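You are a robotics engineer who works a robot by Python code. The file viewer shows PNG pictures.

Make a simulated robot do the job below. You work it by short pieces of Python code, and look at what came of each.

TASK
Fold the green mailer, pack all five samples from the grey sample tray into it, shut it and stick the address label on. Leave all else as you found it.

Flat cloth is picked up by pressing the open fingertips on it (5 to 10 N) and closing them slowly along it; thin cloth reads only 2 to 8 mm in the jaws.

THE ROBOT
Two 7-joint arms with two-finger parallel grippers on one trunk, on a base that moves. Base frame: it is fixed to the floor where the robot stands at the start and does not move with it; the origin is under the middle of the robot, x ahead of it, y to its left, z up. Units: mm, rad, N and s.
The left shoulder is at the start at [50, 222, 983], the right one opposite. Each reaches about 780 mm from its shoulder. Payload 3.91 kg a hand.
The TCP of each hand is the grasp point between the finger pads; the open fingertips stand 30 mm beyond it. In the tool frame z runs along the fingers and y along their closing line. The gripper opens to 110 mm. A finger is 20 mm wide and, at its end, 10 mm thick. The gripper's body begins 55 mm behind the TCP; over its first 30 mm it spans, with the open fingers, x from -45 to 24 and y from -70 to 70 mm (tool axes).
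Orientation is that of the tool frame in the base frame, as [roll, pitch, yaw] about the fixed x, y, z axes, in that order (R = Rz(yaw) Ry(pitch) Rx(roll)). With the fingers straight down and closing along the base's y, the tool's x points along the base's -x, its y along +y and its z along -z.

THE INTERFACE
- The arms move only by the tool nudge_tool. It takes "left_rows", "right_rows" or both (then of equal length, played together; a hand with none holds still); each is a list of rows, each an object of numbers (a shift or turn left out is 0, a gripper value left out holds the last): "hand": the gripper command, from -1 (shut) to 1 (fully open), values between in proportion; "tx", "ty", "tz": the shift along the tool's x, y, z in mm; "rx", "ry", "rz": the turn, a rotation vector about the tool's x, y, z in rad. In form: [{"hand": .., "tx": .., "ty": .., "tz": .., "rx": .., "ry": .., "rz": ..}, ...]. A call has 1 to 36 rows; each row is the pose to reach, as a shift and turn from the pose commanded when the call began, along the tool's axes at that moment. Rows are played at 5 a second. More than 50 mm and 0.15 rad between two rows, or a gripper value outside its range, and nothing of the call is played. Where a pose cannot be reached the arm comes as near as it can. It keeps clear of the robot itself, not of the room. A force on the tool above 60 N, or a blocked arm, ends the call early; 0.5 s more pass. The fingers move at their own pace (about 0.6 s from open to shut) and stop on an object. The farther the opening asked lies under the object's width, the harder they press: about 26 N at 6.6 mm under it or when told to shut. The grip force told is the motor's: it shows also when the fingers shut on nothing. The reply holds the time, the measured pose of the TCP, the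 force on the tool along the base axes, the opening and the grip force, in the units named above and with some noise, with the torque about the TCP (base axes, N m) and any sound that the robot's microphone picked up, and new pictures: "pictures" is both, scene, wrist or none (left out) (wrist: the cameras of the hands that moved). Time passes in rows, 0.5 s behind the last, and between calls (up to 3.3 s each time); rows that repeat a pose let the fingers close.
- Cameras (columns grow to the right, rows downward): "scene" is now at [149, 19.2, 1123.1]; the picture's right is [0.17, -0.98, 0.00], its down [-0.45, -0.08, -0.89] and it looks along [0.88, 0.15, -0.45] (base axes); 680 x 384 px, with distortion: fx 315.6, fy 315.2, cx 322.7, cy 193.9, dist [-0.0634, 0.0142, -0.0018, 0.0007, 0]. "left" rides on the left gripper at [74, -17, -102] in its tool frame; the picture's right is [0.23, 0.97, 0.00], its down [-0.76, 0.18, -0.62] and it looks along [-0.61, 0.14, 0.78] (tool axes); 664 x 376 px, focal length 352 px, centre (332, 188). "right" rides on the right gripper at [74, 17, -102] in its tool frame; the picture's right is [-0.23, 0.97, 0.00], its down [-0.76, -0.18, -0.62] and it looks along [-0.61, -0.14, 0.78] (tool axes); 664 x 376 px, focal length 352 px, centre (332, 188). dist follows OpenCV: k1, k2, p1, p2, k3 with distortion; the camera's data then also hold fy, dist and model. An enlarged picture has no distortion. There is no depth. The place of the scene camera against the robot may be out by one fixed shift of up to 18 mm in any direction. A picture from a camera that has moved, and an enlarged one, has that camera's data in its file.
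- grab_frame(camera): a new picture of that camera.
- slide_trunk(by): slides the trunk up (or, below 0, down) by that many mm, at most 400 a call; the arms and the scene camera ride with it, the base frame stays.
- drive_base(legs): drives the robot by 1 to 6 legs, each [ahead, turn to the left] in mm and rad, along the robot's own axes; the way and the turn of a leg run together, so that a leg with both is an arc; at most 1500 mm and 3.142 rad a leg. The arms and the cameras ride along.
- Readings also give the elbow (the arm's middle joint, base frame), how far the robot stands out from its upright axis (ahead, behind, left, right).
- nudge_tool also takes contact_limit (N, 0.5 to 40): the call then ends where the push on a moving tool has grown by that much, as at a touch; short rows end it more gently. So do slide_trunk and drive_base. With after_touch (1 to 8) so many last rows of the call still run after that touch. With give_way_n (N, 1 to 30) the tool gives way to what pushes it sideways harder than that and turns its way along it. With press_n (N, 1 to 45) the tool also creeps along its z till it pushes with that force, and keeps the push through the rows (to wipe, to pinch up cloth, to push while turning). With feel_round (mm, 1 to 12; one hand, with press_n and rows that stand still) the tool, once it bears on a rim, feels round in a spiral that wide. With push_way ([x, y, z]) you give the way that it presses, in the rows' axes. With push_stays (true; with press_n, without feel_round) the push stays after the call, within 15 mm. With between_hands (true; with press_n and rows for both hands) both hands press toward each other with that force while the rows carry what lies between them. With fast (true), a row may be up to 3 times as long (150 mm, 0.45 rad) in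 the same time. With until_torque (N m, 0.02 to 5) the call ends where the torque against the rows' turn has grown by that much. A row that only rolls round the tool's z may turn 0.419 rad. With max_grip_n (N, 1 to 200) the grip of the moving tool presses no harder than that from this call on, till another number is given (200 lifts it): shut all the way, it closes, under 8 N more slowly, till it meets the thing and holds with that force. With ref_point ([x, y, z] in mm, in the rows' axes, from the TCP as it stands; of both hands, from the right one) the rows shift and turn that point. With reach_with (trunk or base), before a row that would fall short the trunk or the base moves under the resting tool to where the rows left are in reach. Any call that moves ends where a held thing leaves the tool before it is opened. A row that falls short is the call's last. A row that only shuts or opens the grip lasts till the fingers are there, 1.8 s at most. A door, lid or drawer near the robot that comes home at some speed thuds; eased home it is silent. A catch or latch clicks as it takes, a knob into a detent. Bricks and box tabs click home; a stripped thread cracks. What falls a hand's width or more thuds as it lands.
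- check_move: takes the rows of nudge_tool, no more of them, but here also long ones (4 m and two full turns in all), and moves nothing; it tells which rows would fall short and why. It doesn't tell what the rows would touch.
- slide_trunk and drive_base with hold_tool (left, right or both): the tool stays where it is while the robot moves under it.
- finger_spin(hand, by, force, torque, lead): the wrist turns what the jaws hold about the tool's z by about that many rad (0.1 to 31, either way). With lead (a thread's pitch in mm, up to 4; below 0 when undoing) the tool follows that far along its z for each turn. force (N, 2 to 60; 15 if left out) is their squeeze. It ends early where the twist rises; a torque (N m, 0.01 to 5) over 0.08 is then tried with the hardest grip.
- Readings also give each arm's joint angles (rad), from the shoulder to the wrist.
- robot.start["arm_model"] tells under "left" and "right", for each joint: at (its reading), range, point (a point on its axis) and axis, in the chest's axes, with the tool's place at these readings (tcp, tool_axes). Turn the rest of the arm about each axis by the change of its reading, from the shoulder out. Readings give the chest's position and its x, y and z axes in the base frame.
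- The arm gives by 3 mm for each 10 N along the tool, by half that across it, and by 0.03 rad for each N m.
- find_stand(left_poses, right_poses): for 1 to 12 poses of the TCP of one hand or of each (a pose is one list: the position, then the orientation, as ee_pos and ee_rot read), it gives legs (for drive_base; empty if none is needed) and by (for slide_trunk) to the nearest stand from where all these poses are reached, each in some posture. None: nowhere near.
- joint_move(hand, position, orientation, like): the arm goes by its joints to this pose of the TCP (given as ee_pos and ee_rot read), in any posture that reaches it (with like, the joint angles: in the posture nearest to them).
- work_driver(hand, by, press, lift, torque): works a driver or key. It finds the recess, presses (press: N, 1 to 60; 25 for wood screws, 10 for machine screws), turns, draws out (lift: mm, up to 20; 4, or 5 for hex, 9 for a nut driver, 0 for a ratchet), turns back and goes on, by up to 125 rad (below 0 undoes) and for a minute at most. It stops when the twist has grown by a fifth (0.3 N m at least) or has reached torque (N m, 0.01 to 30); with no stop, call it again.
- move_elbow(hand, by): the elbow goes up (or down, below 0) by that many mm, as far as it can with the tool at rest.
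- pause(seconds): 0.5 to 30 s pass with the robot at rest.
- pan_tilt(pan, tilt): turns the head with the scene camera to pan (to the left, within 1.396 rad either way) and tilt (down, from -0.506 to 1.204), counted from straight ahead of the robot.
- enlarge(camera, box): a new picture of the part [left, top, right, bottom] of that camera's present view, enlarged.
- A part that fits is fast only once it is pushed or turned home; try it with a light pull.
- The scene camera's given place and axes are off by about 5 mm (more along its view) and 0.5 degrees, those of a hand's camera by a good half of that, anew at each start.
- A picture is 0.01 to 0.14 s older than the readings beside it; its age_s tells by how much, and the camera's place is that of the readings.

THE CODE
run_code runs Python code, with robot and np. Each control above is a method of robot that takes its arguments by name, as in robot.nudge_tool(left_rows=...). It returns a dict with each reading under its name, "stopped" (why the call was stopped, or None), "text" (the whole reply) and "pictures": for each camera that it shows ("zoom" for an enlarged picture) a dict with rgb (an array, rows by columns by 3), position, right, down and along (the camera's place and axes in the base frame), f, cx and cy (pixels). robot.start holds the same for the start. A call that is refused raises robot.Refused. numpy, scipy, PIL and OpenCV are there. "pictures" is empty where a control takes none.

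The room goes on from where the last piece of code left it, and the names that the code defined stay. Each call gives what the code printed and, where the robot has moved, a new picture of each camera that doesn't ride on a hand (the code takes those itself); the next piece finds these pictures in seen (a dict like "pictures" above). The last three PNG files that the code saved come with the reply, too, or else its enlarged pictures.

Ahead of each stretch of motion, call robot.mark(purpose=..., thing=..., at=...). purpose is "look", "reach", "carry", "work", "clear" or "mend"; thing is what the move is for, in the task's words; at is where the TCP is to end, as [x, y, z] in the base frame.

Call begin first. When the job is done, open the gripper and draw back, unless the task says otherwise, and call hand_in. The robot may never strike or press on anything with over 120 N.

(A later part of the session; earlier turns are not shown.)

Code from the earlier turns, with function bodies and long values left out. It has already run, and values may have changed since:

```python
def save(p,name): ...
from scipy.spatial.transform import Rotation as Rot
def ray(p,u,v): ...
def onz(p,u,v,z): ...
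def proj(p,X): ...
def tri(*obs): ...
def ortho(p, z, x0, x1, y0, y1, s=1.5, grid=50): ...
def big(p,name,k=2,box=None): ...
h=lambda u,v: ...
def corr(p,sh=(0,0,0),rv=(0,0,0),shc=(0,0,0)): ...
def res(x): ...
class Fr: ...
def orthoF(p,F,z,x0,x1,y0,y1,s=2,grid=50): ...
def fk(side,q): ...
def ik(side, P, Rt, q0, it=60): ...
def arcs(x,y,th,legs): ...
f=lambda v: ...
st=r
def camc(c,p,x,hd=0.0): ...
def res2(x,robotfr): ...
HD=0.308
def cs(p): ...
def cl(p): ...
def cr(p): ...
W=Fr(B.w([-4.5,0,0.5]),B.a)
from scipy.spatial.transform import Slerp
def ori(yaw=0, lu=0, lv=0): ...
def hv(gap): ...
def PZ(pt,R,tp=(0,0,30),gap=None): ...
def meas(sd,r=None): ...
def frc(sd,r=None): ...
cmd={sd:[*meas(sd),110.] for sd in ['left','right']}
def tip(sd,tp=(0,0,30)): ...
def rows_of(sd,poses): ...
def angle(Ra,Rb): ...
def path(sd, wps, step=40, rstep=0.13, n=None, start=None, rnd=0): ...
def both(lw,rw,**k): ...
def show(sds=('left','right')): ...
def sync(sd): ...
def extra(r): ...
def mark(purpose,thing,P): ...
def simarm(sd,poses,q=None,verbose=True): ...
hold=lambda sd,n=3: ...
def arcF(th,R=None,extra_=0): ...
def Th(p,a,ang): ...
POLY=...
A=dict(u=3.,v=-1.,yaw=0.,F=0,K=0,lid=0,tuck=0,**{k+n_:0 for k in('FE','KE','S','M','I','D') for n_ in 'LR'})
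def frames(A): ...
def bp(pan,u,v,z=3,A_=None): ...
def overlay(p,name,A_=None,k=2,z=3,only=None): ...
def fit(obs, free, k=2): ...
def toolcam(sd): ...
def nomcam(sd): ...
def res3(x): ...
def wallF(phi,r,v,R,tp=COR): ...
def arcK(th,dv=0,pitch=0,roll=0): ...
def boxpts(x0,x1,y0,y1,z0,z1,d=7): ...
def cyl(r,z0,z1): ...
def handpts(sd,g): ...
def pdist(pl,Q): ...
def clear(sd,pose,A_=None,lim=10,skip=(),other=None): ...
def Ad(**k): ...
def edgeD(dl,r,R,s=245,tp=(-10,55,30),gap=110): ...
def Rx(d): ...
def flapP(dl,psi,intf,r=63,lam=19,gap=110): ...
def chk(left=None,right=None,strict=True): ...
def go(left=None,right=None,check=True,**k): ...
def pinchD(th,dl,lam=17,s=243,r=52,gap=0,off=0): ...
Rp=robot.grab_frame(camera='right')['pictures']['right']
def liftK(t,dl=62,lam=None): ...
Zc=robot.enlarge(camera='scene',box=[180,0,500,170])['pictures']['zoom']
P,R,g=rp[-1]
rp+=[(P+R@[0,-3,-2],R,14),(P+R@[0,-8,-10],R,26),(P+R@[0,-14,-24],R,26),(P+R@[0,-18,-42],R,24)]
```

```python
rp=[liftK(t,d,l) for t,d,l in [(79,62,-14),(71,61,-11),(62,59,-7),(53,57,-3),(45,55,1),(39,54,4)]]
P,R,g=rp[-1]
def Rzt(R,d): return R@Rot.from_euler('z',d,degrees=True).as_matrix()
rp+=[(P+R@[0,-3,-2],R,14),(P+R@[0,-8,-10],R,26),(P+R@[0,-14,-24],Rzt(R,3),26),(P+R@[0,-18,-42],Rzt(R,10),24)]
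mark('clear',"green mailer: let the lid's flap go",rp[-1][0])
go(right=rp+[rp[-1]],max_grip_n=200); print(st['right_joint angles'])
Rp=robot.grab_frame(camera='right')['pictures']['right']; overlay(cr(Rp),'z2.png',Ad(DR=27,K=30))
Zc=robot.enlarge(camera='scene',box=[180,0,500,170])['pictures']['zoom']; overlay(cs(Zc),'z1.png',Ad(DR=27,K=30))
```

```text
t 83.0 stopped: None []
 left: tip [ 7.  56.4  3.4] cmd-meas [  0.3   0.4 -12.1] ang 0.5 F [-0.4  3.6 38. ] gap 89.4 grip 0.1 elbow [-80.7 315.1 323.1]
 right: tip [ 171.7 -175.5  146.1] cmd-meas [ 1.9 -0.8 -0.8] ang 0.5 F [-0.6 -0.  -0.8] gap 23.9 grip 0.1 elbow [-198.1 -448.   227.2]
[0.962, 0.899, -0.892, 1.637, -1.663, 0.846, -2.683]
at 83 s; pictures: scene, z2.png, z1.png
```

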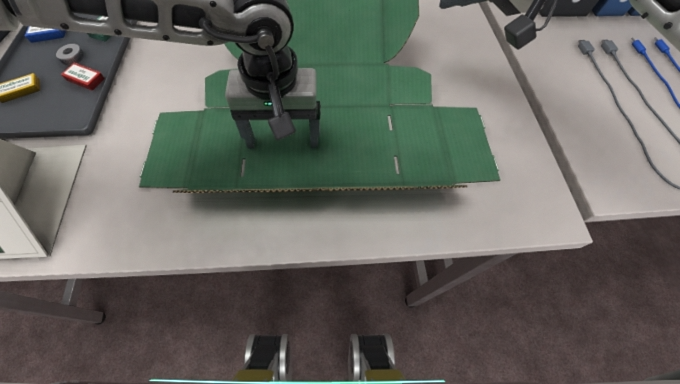

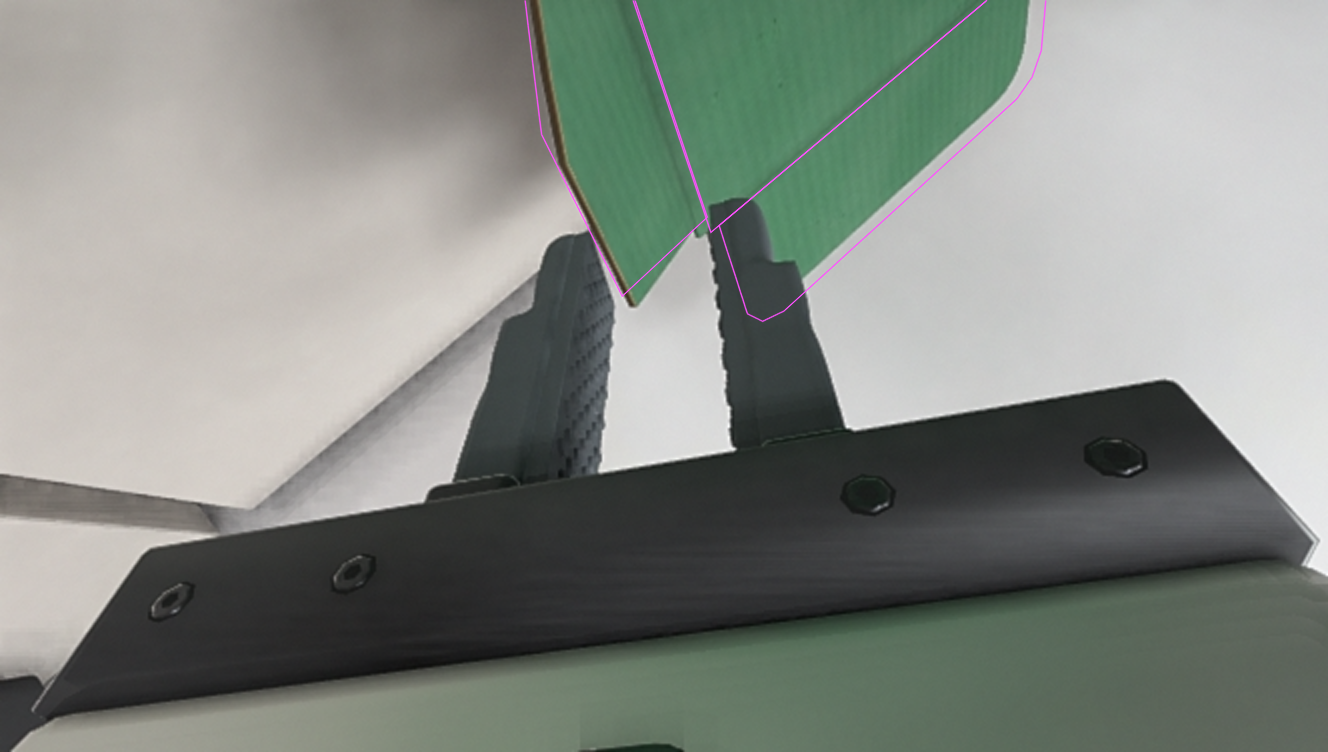

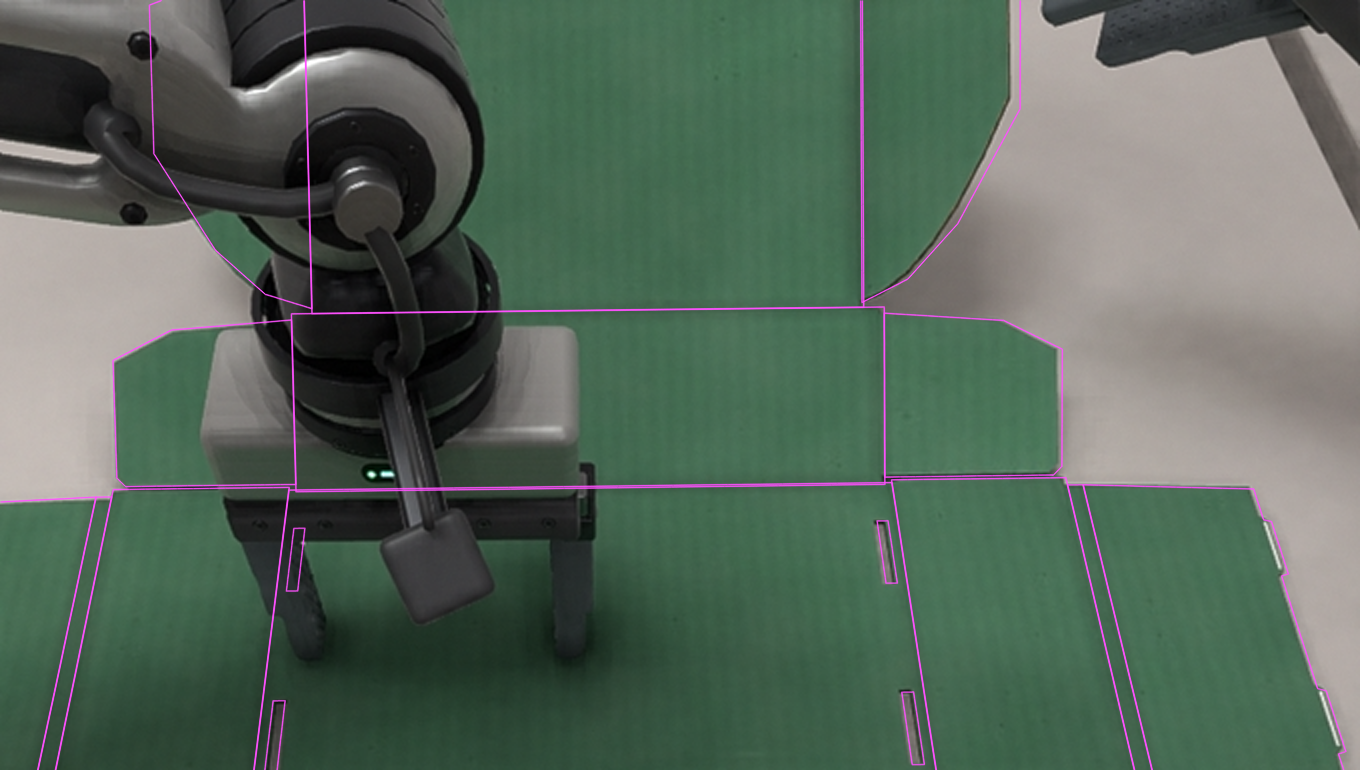

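```python
A.update(K=29,lid=-1,DR=32)
def oriB(b,phi):
    # b: from the tip to the wrist; phi: yaw of the upright hand before it is tilted to b
    b=np.array(b,float); b/=np.linalg.norm(b); ax=np.cross([0,0,1],b); n=np.linalg.norm(ax)
    Rt=Rot.from_rotvec(ax/n*np.arctan2(n,b[2])).as_matrix() if n>1e-9 else np.eye(3)
    return Rt@ori(phi)
def onpanel(sd,a,pan,pt,R,gap=0,side=-1,keep=None):
    # finger tips at pt (u,v of the panel), just touching its outer (-1) or inner (+1) face
    T=frames(a)[pan]; D=handpts(sd,gap); X=np.vstack([D['f+'],D['f-']])-[0,0,30]
    Q=X@R.T@T[:3,:3]+[pt[0],pt[1],0]
    ins=pdist(POLY[pan],np.c_[Q[:,:2],np.full(len(Q),1.5)])<-1.4
    zz=-Q[ins,2].max() if side<0 else 3-Q[ins,2].min()
    return PZ((T@[pt[0],pt[1],zz,1])[:3],R,(0,0,30),gap)
LH=PZ([5,250,3],ori(0),gap=30)
keys=[(29,(-0.22,-0.94,0.27),-50),(60,(0.0,-0.94,0.33),-60),(90,(0.2,-0.9,0.38),-70),(120,(0.22,-0.83,0.5),-75),(145,(0.15,-0.72,0.68),-70),(168,(0.05,-0.62,0.78),-65)]
def stickK(th,dz=0,v=-92):
    ths=[k[0] for k in keys]; b=[np.interp(th,ths,[k[1][i] for k in keys]) for i in range(3)]; ph=np.interp(th,ths,[k[2] for k in keys])
    a=Ad(K=th,lid=0); ps=onpanel('right',a,'lid',(190,v),oriB(b,ph)); return (ps[0]+[0,0,dz],ps[1],0),a
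q=None
for th in (29,45,60,75,90,105,120,135,150,160,168):
    ps,a=stickK(th); print(th,ps[0]+ps[1]@[0,0,30],clear('right',ps,a,lim=12,skip=(('f+','lid'),('f-','lid')))); q=simarm('right',[ps],q)
print(clear('left',LH,Ad(K=120),lim=15,skip=(('f+','IL'),('f-','IL'))))
```

```text
29 [192.4 -88.8  35.5] ['f+-DR -1', 'f--DR 3', 'body-table -2', 'body-KER -1', 'body-DR -1']
right q [0.92, 0.37, -0.8, 0.66, -0.96, 1.18, -2.61] elbow [-134.7 -316.   166.8] wrist [ 144.1 -295.1   94.8]
45 [175.9 -89.   67. ] ['f+-DR 0', 'f--DR -1', 'body-KER -1', 'body-DR 1']
right q [0.97, 0.42, -0.85, 0.75, -0.96, 1.26, -2.33] elbow [-130.5 -330.   182.3] wrist [ 152.2 -297.3  133.8]
60 [155.9 -89.2  88.6] ['f+-DR 4', 'f--DR -0', 'body-DR 6']
right q [1.02, 0.46, -0.9, 0.81, -0.95, 1.35, -2.1] elbow [-127.8 -339.4  194.5] wrist [ 155.8 -296.8  161.5]
75 [127.6 -89.5 105.2] ['f+-DR 8', 'f--DR 0', 'body-DR 3']
right q [1.03, 0.51, -0.94, 0.93, -0.94, 1.41, -1.86] elbow [-131.9 -354.4  201.4] wrist [ 149.8 -293.7  184. ]
90 [ 96.9 -89.9 113. ] ['f--DR 5', 'body-DR 7']
right q [1.04, 0.56, -0.98, 1.03, -0.92, 1.47, -1.65] elbow [-136.7 -366.5  205.9] wrist [ 141.1 -288.4  196.9]
105 [ 66.2 -90.2 112.2] ['f--DR 5']
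right q [1.01, 0.66, -1.0, 1.25, -0.95, 1.4, -1.5] elbow [-154.1 -392.1  207.1] wrist [ 112.7 -281.8  209.8]
120 [ 39.4 -90.5 104.6] ['f--DR 7']
right q [1.0, 0.73, -1.04, 1.41, -0.99, 1.35, -1.38] elbow [-167.  -409.1  210.1] wrist [  88.1 -274.2  215.4]
135 [ 14.  -90.8  89.4] ['f--DR 8']
right q [0.99, 0.82, -1.08, 1.61, -1.11, 1.25, -1.32] elbow [-181.8 -427.2  216.4] wrist [  53.5 -260.1  224.3]
150 [ -6.8 -91.   67.6] ['f--DR 8']
right q [0.98, 0.87, -1.13, 1.76, -1.26, 1.17, -1.27] elbow [-192.7 -438.4  219.8] wrist [  21.5 -244.9  222.3]
160 [-17.2 -91.1  50.1] ['f--DR 9']
right q [0.96, 0.9, -1.17, 1.84, -1.37, 1.12, -1.24] elbow [-199.1 -443.3  219.5] wrist [   1.6 -235.8  214.9]
168 [-23.1 -91.2  34.9] ['f--DR 9']
right q [0.95, 0.9, -1.2, 1.89, -1.47, 1.08, -1.22] elbow [-202.1 -444.9  218.2] wrist [ -12.1 -227.8  206.9]
['f+-table 3', 'f--table 3', 'body-DL 10']
at 83 s; pictures: none, as the robot has not moved
```

```python
def mind(sd,pose,a,parts,pans):
    P,R,g=pose; T=frames(a); D=handpts(sd,g); X=np.vstack([D[p] for p in parts])@R.T+P; m=X[:,2].min()
    for pn in pans:
        Q=(X-T[pn][:3,3])@T[pn][:3,:3]; Q=Q[np.abs(Q[:,2])<40]
        if len(Q): m=min(m,pdist(POLY[pn],Q).min())
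    return m
def under(a,s,v,R):
    ps=onpanel('right',a,'lid',(s,v),R); n=frames(a)['lid'][:3,2]; d=0
    while mind('right',(ps[0]-n*d,R,0),a,['f+','f-'],['DR'])<0.5 and d<25: d+=1.5
    return (ps[0]-n*d,R,0),d
def reach(sd,ps):
    C=W.l(st['chest position']); sh=C+W.R.T@Rot.from_euler('z',HD).apply([50,222 if sd=='left' else -222,0])
    return np.linalg.norm(ps[0]-ps[1][:,2]*189.5-sh)
out=[]; a=Ad(K=28,lid=-1)
for s_ in (205,220,235):
  for bu in (-0.15,-0.25,-0.35):
    for bz in (0.1,0.18,0.26):
      for ph in (-40,-70,-100):
        R=oriB((bu,-np.sqrt(1-bu*bu-bz*bz),bz),ph); ps,d=under(a,s_,-100,R)
        out.append((round(mind('right',ps,a,['body','wrist','cam'],['DR','KER','lid','SR','IR']),1),round(reach('right',ps)),d,s_,bu,bz,ph))
for o in sorted([o for o in out if o[1]<578],reverse=True)[:14]: print(o)
```

```text
(np.float64(3.7), 574, 3.0, 205, -0.25, 0.26, -100)
(np.float64(2.2), 577, 1.5, 235, -0.35, 0.18, -70)
(np.float64(2.1), 563, 3.0, 220, -0.35, 0.26, -100)
(np.float64(0.0), 570, 1.5, 235, -0.35, 0.26, -70)
(np.float64(-0.3), 566, 6.0, 220, -0.35, 0.26, -40)
(np.float64(-0.6), 573, 3.0, 235, -0.35, 0.26, -100)
(np.float64(-0.8), 568, 1.5, 220, -0.35, 0.18, -70)
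(np.float64(-1.0), 575, 6.0, 235, -0.35, 0.26, -40)
(np.float64(-1.1), 574, 1.5, 220, -0.35, 0.1, -70)
(np.float64(-1.1), 571, 1.5, 205, -0.25, 0.26, -70)
(np.float64(-1.1), 559, 1.5, 205, -0.35, 0.18, -70)
(np.float64(-1.2), 575, 1.5, 220, -0.35, 0.1, -100)
(np.float64(-1.3), 569, 3.0, 220, -0.35, 0.18, -100)
(np.float64(-1.3), 561, 1.5, 220, -0.35, 0.26, -70)
at 83 s; pictures: none, as the robot has not moved
```

```python
def under(a,s,v,R):
    T=frames(a)['lid']; n=T[:3,2]; ps=PZ((T@[s,v,-30,1])[:3],R,(0,0,30),0); D=handpts('right',0); X=np.vstack([D['f+'],D['f-']])@R.T+ps[0]; d=0
    for it in range(8):
        m=1e9
        for pn in('lid','DR','K'):
            Tp=frames(a)[pn]; m=min(m,pdist(POLY[pn],(X+n*d-Tp[:3,3])@Tp[:3,:3]).min())
        d+=m
        if abs(m)<0.2: break
    return (ps[0]+n*d,R,0),round(d,1)
out=[]; a=Ad(K=28,lid=-1)
for s_ in (200,215,230):
  for bu in (-0.18,-0.27,-0.35):
    for bz in (0.16,0.24,0.32):
      for ph in (-60,-90):
        R=oriB((bu,-np.sqrt(1-bu*bu-bz*bz),bz),ph); ps,d=under(a,s_,-117,R)
        out.append((float(round(mind('right',ps,a,['body','wrist','cam'],['DR','KER','lid','SR','IR']),1)),round(reach('right',ps)),float(d),s_,bu,bz,ph))
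for o in sorted([o for o in out if o[1]<578],reverse=True)[:10]: print(o)
```

```text
(17.3, 576, 18.0, 230, -0.27, 0.32, -60)
(17.3, 576, 17.9, 230, -0.27, 0.32, -90)
(15.7, 559, 17.1, 230, -0.35, 0.32, -60)
(14.7, 558, 18.2, 230, -0.35, 0.32, -90)
(13.6, 575, 17.8, 200, -0.18, 0.32, -90)
(12.8, 566, 17.9, 215, -0.27, 0.32, -90)
(11.1, 566, 17.8, 230, -0.35, 0.24, -60)
(10.9, 566, 18.0, 215, -0.27, 0.32, -60)
(10.4, 556, 17.9, 200, -0.27, 0.32, -90)
(10.1, 549, 18.2, 215, -0.35, 0.32, -90)
at 83 s; pictures: none, as the robot has not moved
```

```python
KS=[(28,225,-117,-0.31,0.32,-70),(50,218,-114,-0.12,0.34,-70),(70,205,-104,0.08,0.36,-72),(90,195,-95,0.22,0.40,-75),(120,188,-88,0.24,0.5,-75),(145,185,-85,0.15,0.68,-70),(172,183,-85,0.05,0.8,-65)]
def stickK(th):
    s_,v_,bu,bz,ph=[np.interp(th,[k[0] for k in KS],[k[i] for k in KS]) for i in range(1,6)]
    a=Ad(K=th,lid=0); ps,d=under(a,s_,v_,oriB((bu,-np.sqrt(1-bu*bu-bz*bz),bz),ph)); return ps,a
ths=[28,32,38,45,53,61,70,79,88,97,106,115,124,133,141,148,154,159]
SW=[stickK(t) for t in ths]; q=None
for t,(ps,a) in zip(ths,SW):
    print(t,ps[0]+ps[1]@[0,0,30],round(reach('right',ps)),clear('right',ps,a,lim=10,skip=(('f+','lid'),('f-','lid'),('f+','DR'),('f-','DR'))))
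P,R,g=SW[0][0]; n=frames(A)['lid'][:3,2]
app=path('right',[PZ([190,-200,128],Rot.from_matrix(R).as_matrix() if False else Slerp([0,1],Rot.from_matrix([cmd['right'][1],R]))(0.35).as_matrix(),gap=12),PZ([206,-205,92],Slerp([0,1],Rot.from_matrix([cmd['right'][1],R]))(0.8).as_matrix(),gap=0),(P-n*12+R@[0,0,-62],R,0),(P-n*9,R,0)],step=22,rstep=0.12,rnd=0.7)
for p in app: print(p[0]+p[1]@[0,0,30],clear('right',p,lim=8))
lapp=path('left',[PZ([7,57,17],ori(0),gap=88),PZ([5,240,17],ori(0),gap=32),PZ([5,250,8],ori(0),gap=30)],n=len(app),rnd=0.5)
print(len(app),chk(lapp,app,strict=False),chk(right=app+[s[0] for s in SW],strict=False)); simarm('left',lapp)
```

```text
28 [ 219.1 -113.5   59.6] 562 []
32 [ 213.3 -113.1   68.7] 560 []
38 [ 204.9 -112.3   79.5] 560 []
45 [ 194.  -111.5   91. ] 558 []
53 [ 179.5 -109.5  101.8] 556 []
61 [ 163.  -105.7  109. ] 554 []
70 [ 142.2 -101.4  114.9] 550 []
79 [121.3 -97.6 118.5] 541 ['body-DR 10']
88 [100.7 -93.7 118.5] 532 ['body-DR 8']
97 [ 80.9 -91.4 116.9] 515 ['body-DR 8']
106 [ 64.4 -89.5 113.3] 499 []
115 [ 48.7 -87.6 107.2] 484 []
124 [ 33.6 -86.1  99.2] 466 []
133 [ 19.5 -85.2  89.3] 444 []
141 [  8.4 -84.3  78.5] 426 []
148 [ -0.  -83.9  68. ] 413 []
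154 [ -6.3 -84.   58.4] 403 []
159 [-10.7 -84.1  49.8] 395 []
[ 177.1 -181.5  141.2] []
[ 180.6 -186.6  137.4] []
[ 184.2 -191.8  133.7] []
[ 187.7 -196.8  130.1] []
[ 190.9 -200.   125.4] []
[ 193.5 -201.1  119.3] []
[ 196.1 -201.9  113.1] []
[ 198.7 -202.7  107. ] []
[ 201.5 -203.6  101.1] []
[ 204.3 -204.1   95.1] []
[ 205.7 -198.2   87.9] []
[ 205.6 -185.1   79.2] []
[ 206.3 -170.7   70.9] []
[ 210.7 -152.9   63.8] []
[ 217.  -133.2   57.7] []
[ 223.3 -113.5   51.6] []
16 True True
left q [1.65, 0.93, -2.02, 1.85, -1.63, 1.19, -2.23] elbow [-173.8  449.8  335.5] wrist [  4.8 250.  228. ]
at 83 s; pictures: scene
```

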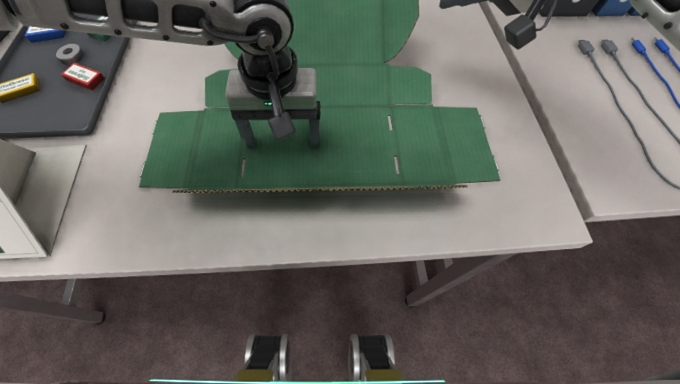

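```python
Rl=cmd['left'][1]; s0=PZ([7,56.6,16],Rl,gap=89.5)
lapp=[PZ([7,56.6,3],Rl,gap=89.5),s0]+path('left',[PZ([5,235,18],ori(0),gap=32),PZ([5,250,8],ori(0),gap=30)],n=len(app)-2,rnd=0.4,start=s0)
mark('reach','green mailer: side wall to hold, lid to fold',app[-1][0])
go(lapp,app); print(tip('left'))
Rp=robot.grab_frame(camera='right')['pictures']['right']; overlay(cr(Rp),'z2.png')
Lp=robot.grab_frame(camera='left')['pictures']['left']; overlay(cl(Lp),'z1.png')
```

```text
t 87.8 stopped: None []
 left: tip [  3.  250.9   3.6] cmd-meas [ 2.  -1.   4.4] ang 0.2 F [ 0.6 -0.8  6. ] gap 30.0 grip 0.0 elbow [-174.9  452.3  333.4]
 right: tip [ 221.8 -112.    52.8] cmd-meas [ 1.6 -1.6 -1.1] ang 0.7 F [-0.5 -0.3 -0.7] gap 0.0 grip 18.8 elbow [-129.6 -325.4  177.9]
[  3.  250.9   3.6]
at 88 s; pictures: scene, z2.png, z1.png
```

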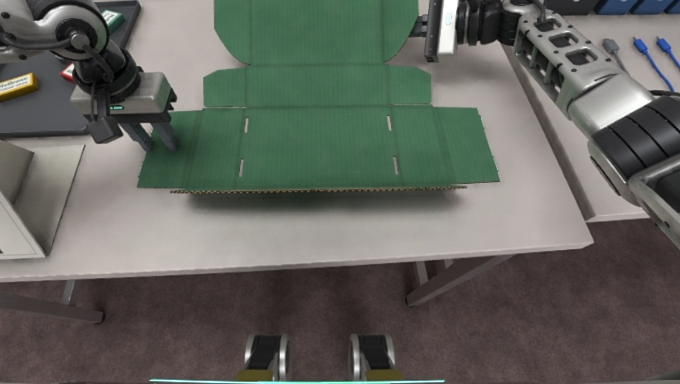

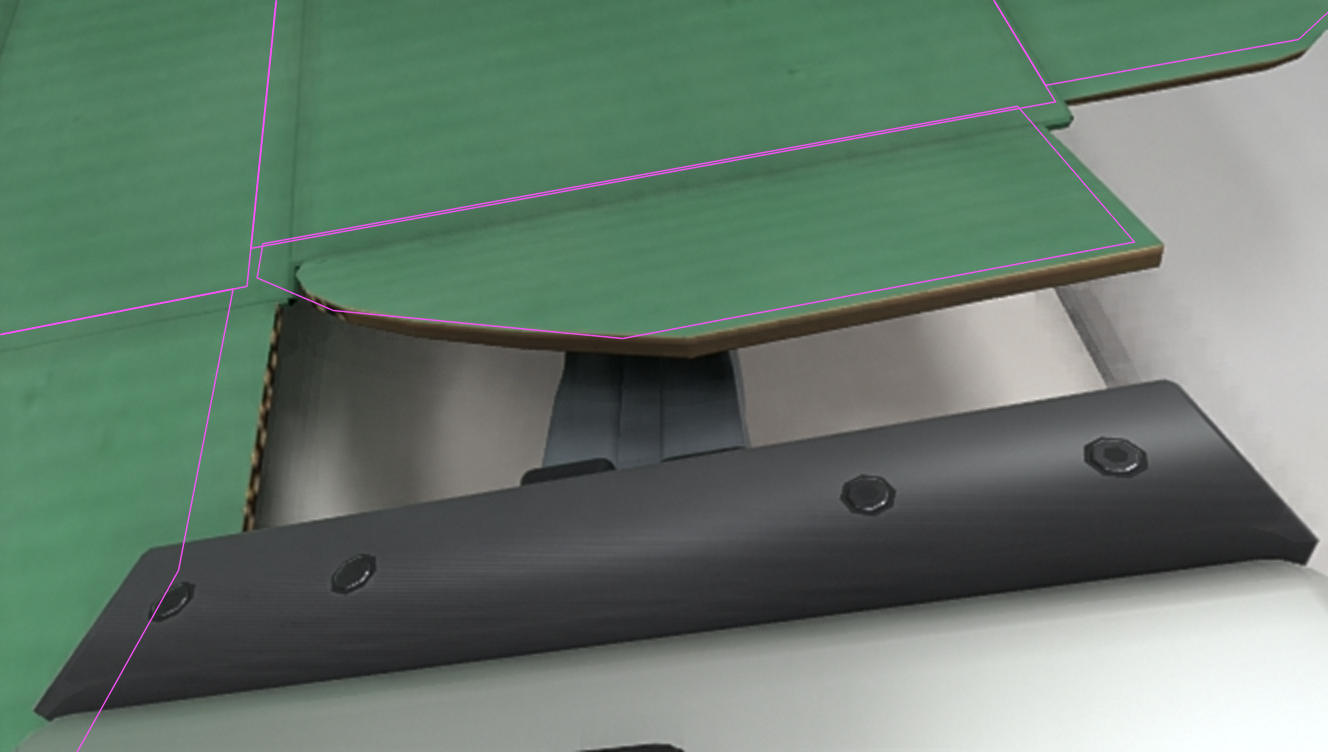

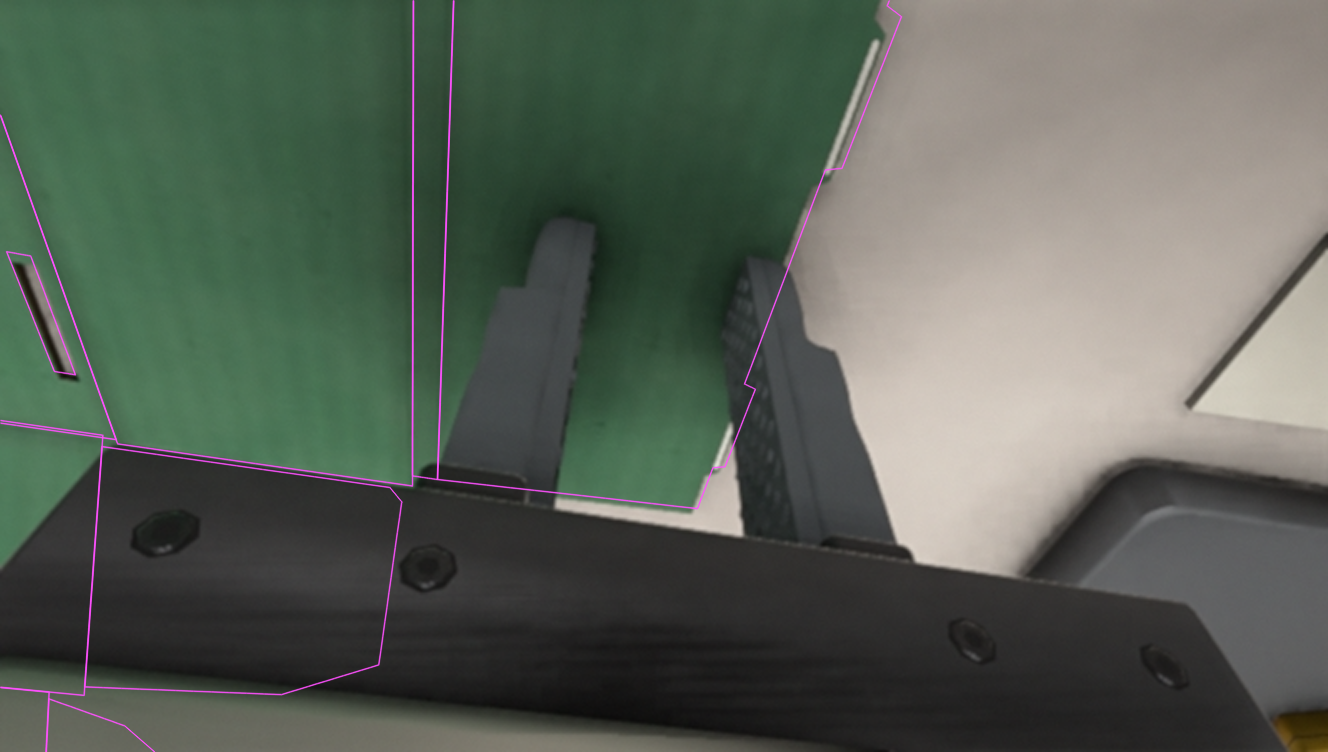

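```python
def sync(sd):
    P,R=meas(sd); F=R.T@frc(sd)
    cmd[sd][0]=P-R@(F*np.array([.4,.4,.45])); cmd[sd][1]=R
mark('work','green mailer: hold the blank down',[3,250,33])
go(left=hold('left',5),press_n=35,push_stays=True)
rp=[s[0] for s in SW[:12]]
mark('work','green mailer: fold the back wall over',rp[-1][0])
go(right=rp+[rp[-1]]*2)
Zc=robot.enlarge(camera='scene',box=[120,0,560,250])['pictures']['zoom']; overlay(cs(Zc),'z1.png',Ad(K=115))
```

```text
t 88.9 stopped: None []
 left: tip [  3.1 250.9   3.3] cmd-meas [  2.4  -2.2 -16.7] ang 0.0 F [-6.   5.4 37.2] gap 30.0 grip 0.2 elbow [-171.6  452.1  332.7]
 right: tip [ 221.8 -112.4   53.6] cmd-meas [ 1.7 -1.1 -1.9] ang 0.6 F [-0.6  0.4  0. ] gap 0.0 grip 18.7 elbow [-125.6 -324.6  175.8]
t 92.0 stopped: None []
 left: tip [  3.2 250.8   3.3] cmd-meas [  2.3  -2.1 -16.7] ang 0.1 F [-5.9  5.7 35.7] gap 30.0 grip 0.0 elbow [-170.5  451.8  329.6]
 right: tip [ 45.9 -87.3 111.3] cmd-meas [ 2.8 -0.2 -3.9] ang 0.4 F [ 1.6 -0.3 -0.4] gap 0.0 grip 19.1 elbow [-161.3 -396.4  199.8]
at 92 s; pictures: scene, z1.png
```

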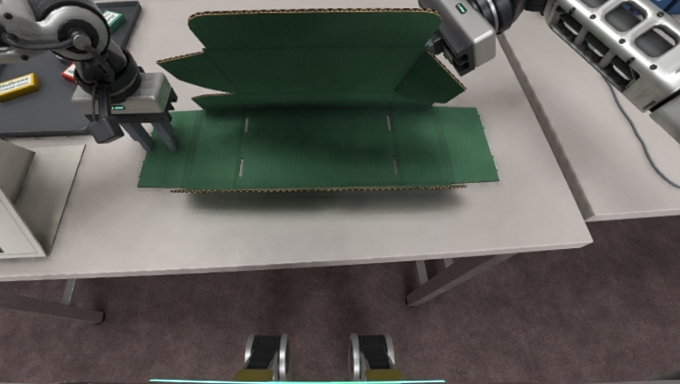

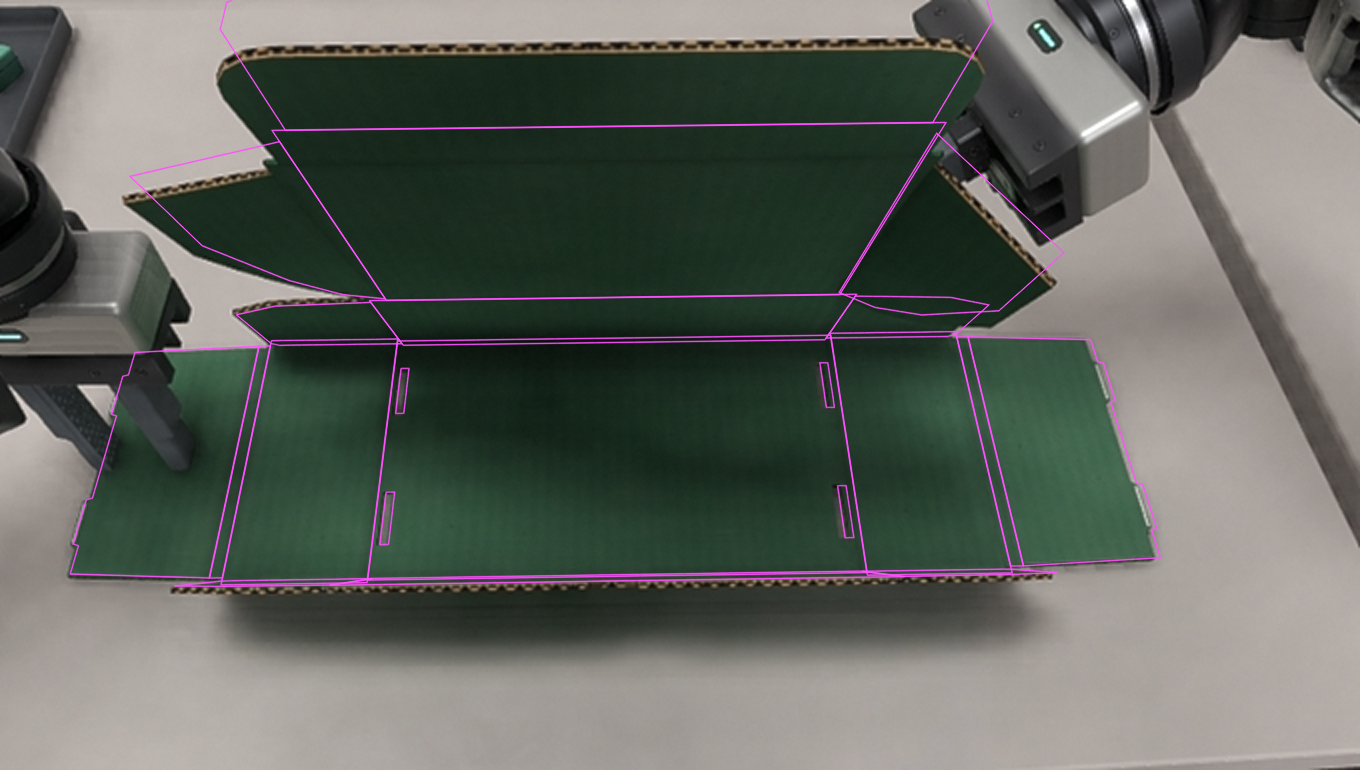

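```python
rp=[s[0] for s in SW[12:]]+[stickK(t)[0] for t in (163,166)]
mark('work','green mailer: fold the back wall over',rp[-1][0])
go(right=rp+[rp[-1]]*3)
Zc=robot.enlarge(camera='scene',box=[120,60,560,310])['pictures']['zoom']; overlay(cs(Zc),'z1.png',Ad(K=166,lid=0))
Lp=robot.grab_frame(camera='left')['pictures']['left']; overlay(cl(Lp),'z2.png',Ad(K=166,lid=0))
```

```text
t 94.6 stopped: None []
 left: tip [  3.3 250.6   3.3] cmd-meas [  2.2  -1.8 -16.7] ang 0.5 F [-4.9  4.4 36. ] gap 30.0 grip 0.0 elbow [-174.1  451.1  332.7]
 right: tip [-14.8 -81.9  48.4] cmd-meas [ -0.2  -1.7 -10.9] ang 1.7 F [ 6.6  1.2 13.9] gap 0.0 grip 18.9 elbow [-197.7 -438.9  209.6]
at 95 s; pictures: scene, z1.png, z2.png
```

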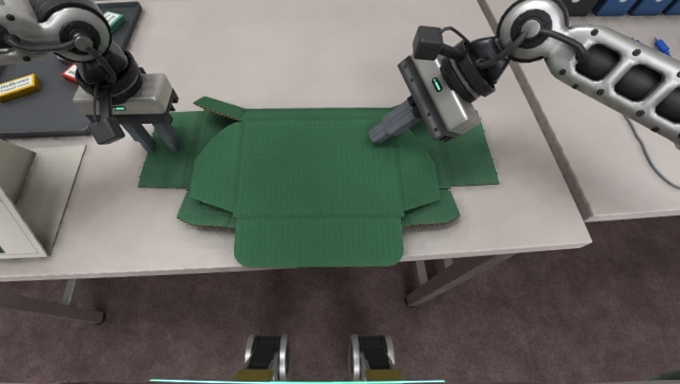

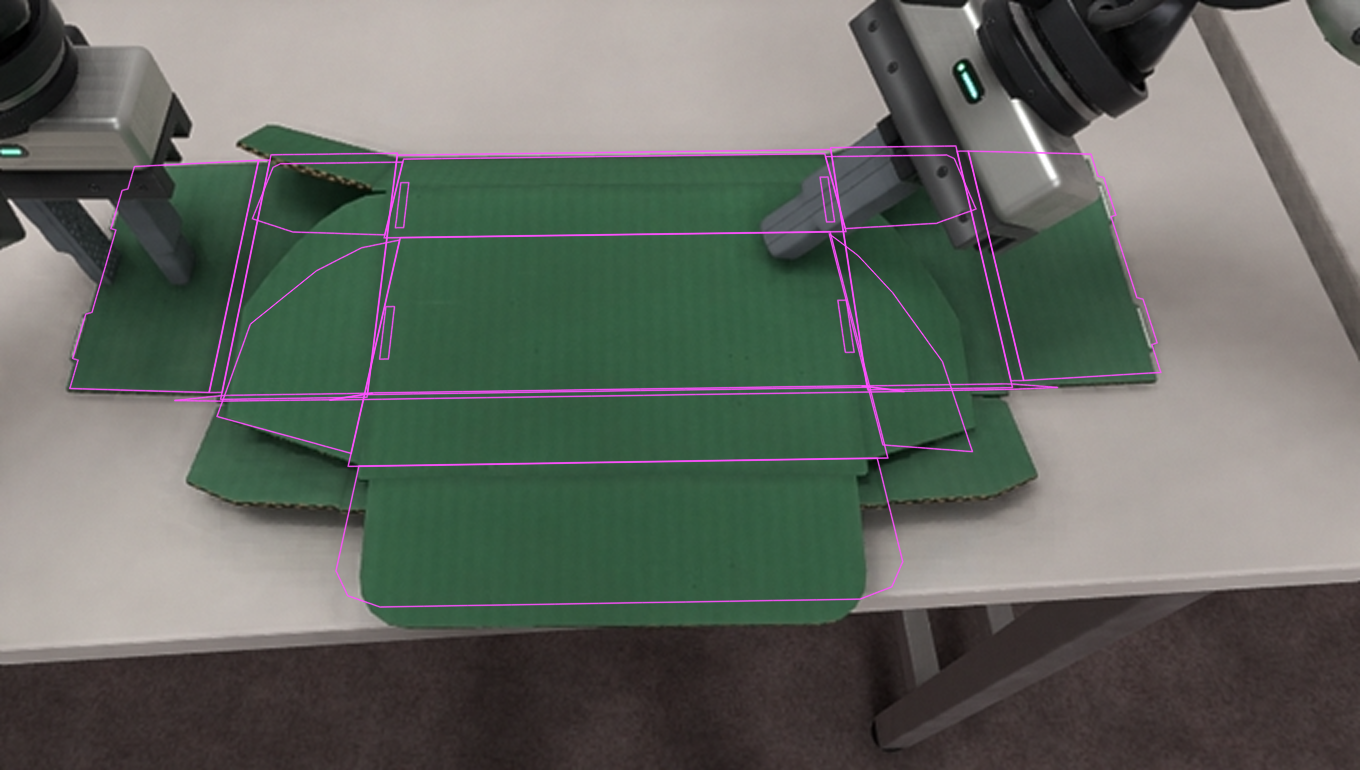

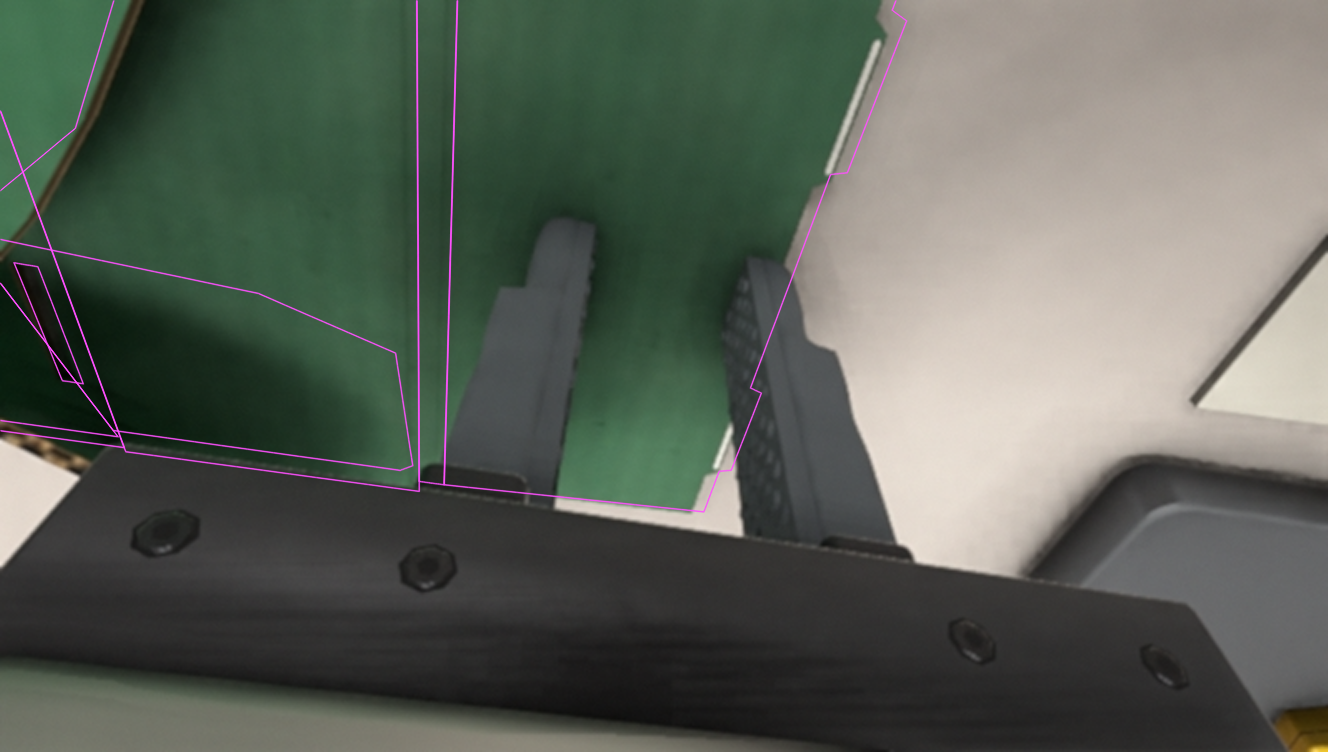

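```python
z=cs(Zc); A.update(K=135,lid=45,KEL=-25,F=15,DR=10)
fit([(z,'IL',(72.5,275.5),(134,166)),(z,'IL',(-72.5,275.5),(67,390)),(z,'IR',(-72.5,-275.5),(1156,380)),(z,'IR',(72.5,-275.5),(1087,158)),
 (z,'lid',(304,114,0),(359,478)),(z,'lid',(304,-114,0),(867,474)),(z,'KEL',(148.5,122.5,0),(386,191)),(z,'KEL',(133,196.5,0),(238,143)),(z,'KEL',(85,196.5,0),(269,125)),(z,'FEL',(-133,196.5),(187,481)),(z,'FER',(-133,-196.5),(1037,475))],['u','v','yaw','K','lid','KEL','F'])
overlay(z,'z1.png')
```

```text
{'u': 2.7, 'v': 2.0, 'yaw': 0.2, 'K': 147.3, 'lid': 37.3, 'KEL': -15.7, 'F': 15.2} res [-0.3 -0.4 -0.2 -1.5  1.7 -0.8  2.2  0.3  0.1  0.2  0.6  0.1 -5.5 -0.1
  0.1  0.9 -0.3 -1.1  0.6  0.3  0.9 -0.2]
at 95 s; pictures: z1.png
```

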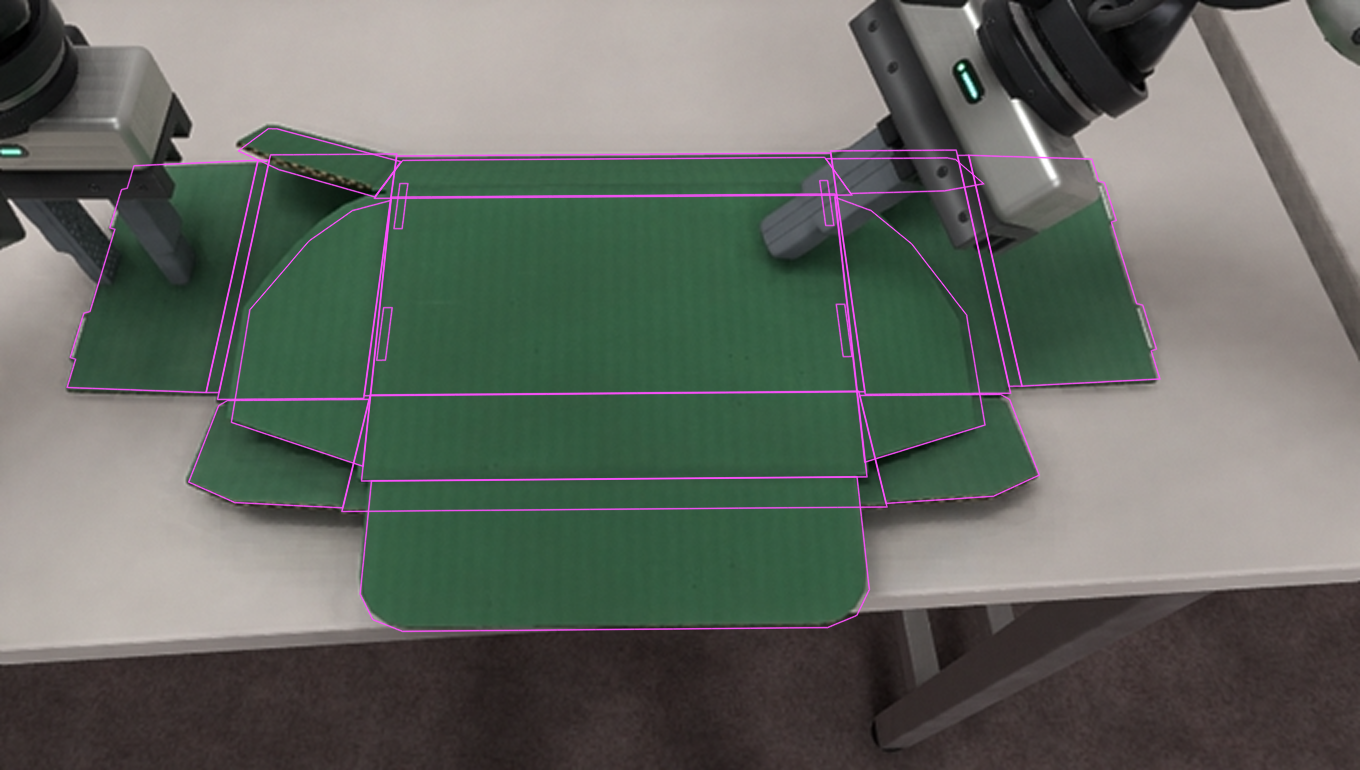

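```python
A.update(KEL=0,F=50,DR=25)
rp=[stickK(t)[0] for t in (160,153,145,136,126,116,106,96,86,77,69,63)]
mark('work','green mailer: let the back wall spring back',rp[-1][0])
go(right=rp+[rp[-1]]*2)
Zc=robot.enlarge(camera='scene',box=[120,0,560,250])['pictures']['zoom']; overlay(cs(Zc),'z1.png',Ad(K=70,lid=13))
Rp=robot.grab_frame(camera='right')['pictures']['right']; overlay(cr(Rp),'z2.png',Ad(K=70,lid=13))
```

```text
t 98.7 stopped: None []
 left: tip [  3.4 250.5   3.3] cmd-meas [  2.1  -1.8 -16.7] ang 0.4 F [-5.1  6.1 35.1] gap 30.0 grip 0.1 elbow [-173.7  448.1  332.7]
 right: tip [ 154.7 -103.3  111. ] cmd-meas [ 1.2 -1.6 -0.2] ang 0.4 F [ 0.3  0.2 -0.7] gap 0.0 grip 19.2 elbow [-124.1 -349.2  202.8]
at 99 s; pictures: scene, z1.png, z2.png
```

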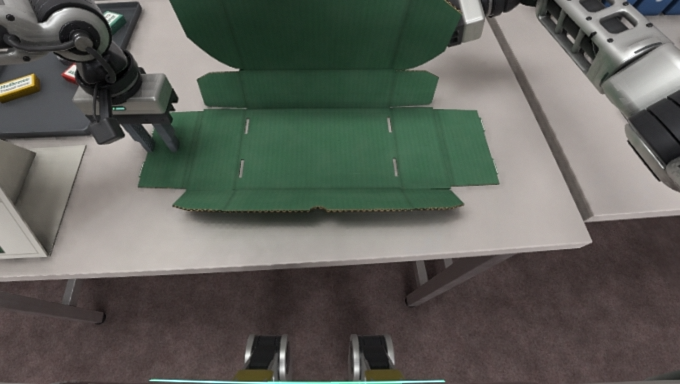

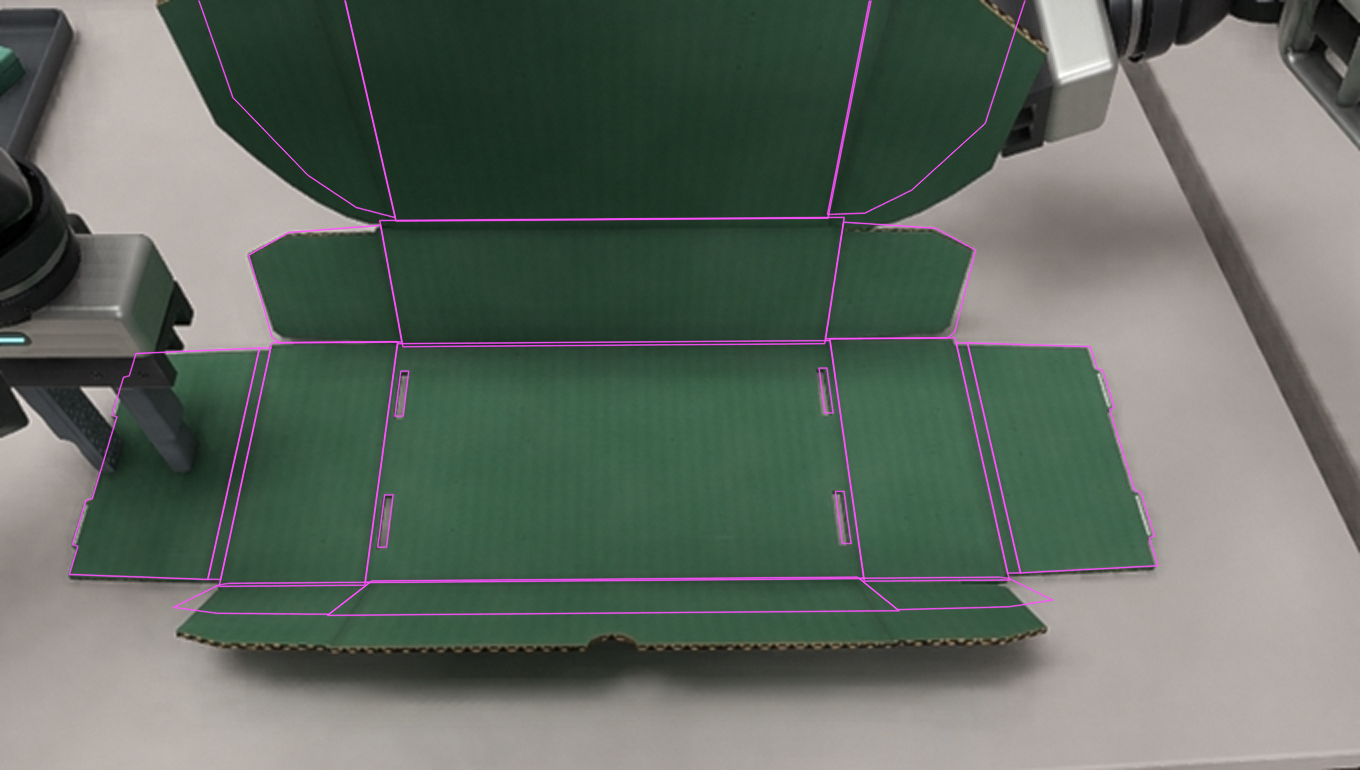

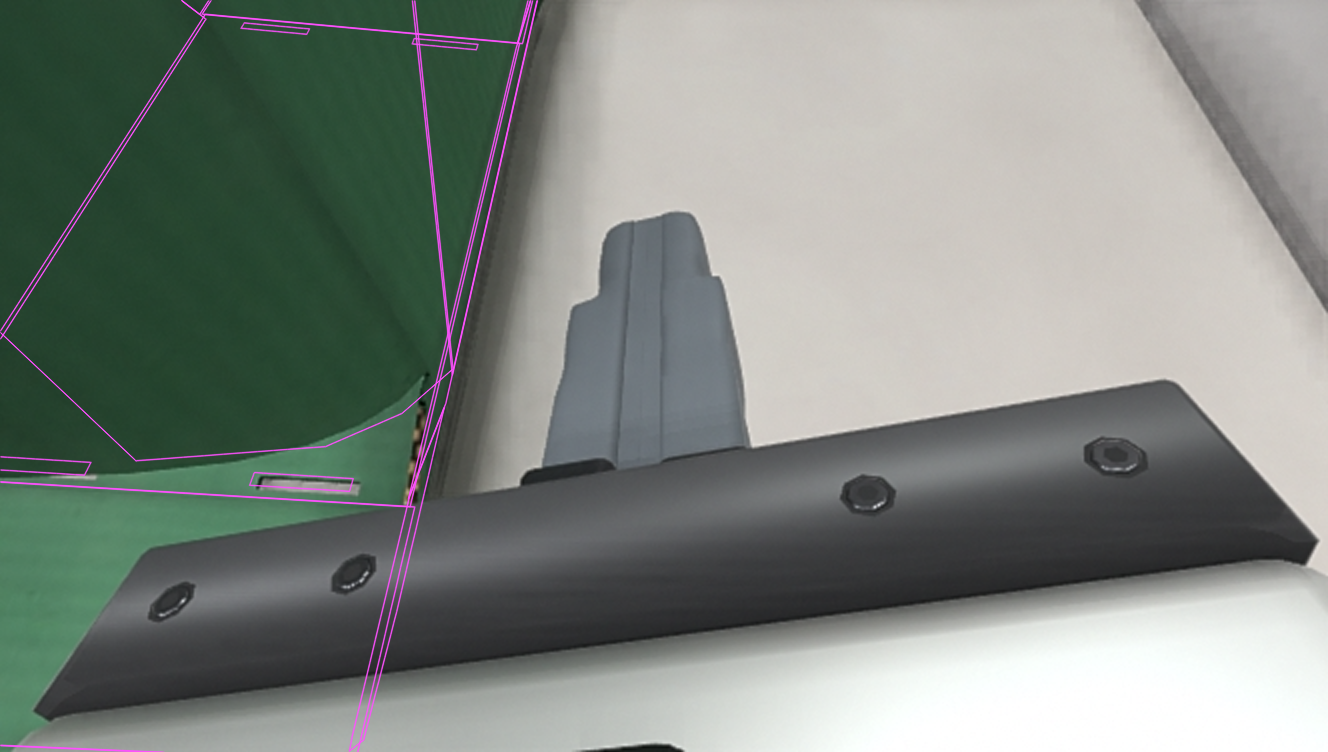

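```python
z=cs(Zc); A.update(K=75,lid=22,F=37,KEL=-4,KER=-4)
Zd=robot.enlarge(camera='scene',box=[120,0,520,130])['pictures']['zoom']; big(Zd,'z2.png')
fit([(z,'IL',(72.5,275.5),(135,353)),(z,'IL',(-72.5,275.5),(68,576)),(z,'IR',(-72.5,-275.5),(1155,568)),(z,'IR',(72.5,-275.5),(1088,347)),
 (z,'K',(151,122.5),(378,228)),(z,'K',(151,-122.5),(846,226)),(z,'KEL',(133,196.5),(250,256)),(z,'KEL',(85,196.5),(275,332)),(z,'KER',(133,-196.5),(973,252)),(z,'KER',(85,-196.5),(952,330)),
 (z,'FEL',(-133,196.5),(178,631)),(z,'FER',(-133,-196.5),(1045,626)),(z,'DL',(275,177),(158,8)),(z,'DL',(216,177),(217,125)),(z,'DR',(275,-177),(1046,52)),(z,'DR',(216,-177),(992,170)),(cr(Rp),'lid',(151,-114,0),(424,375))],['u','v','yaw','K','lid','KEL','KER','F','DR'])
overlay(z,'z1.png')
```

```text
{'u': 1.9, 'v': 2.3, 'yaw': 0.0, 'K': 76.6, 'lid': 20.7, 'KEL': -4.9, 'KER': -4.5, 'F': 37.9, 'DR': 25.2} res [ 0.2  0.1 -0.  -0.9  1.2 -0.1  1.1  0.6 -0.8  0.1  0.3 -0.1 -0.8 -0.7
 -0.4 -0.1  1.4 -0.2  0.1 -0.6 -1.2  0.3  1.7  0.2  0.7 -0.9  1.9  1.4
  1.   0.2 -0.3  0.1  0.8 -3.6]
at 99 s; pictures: z2.png, z1.png
```

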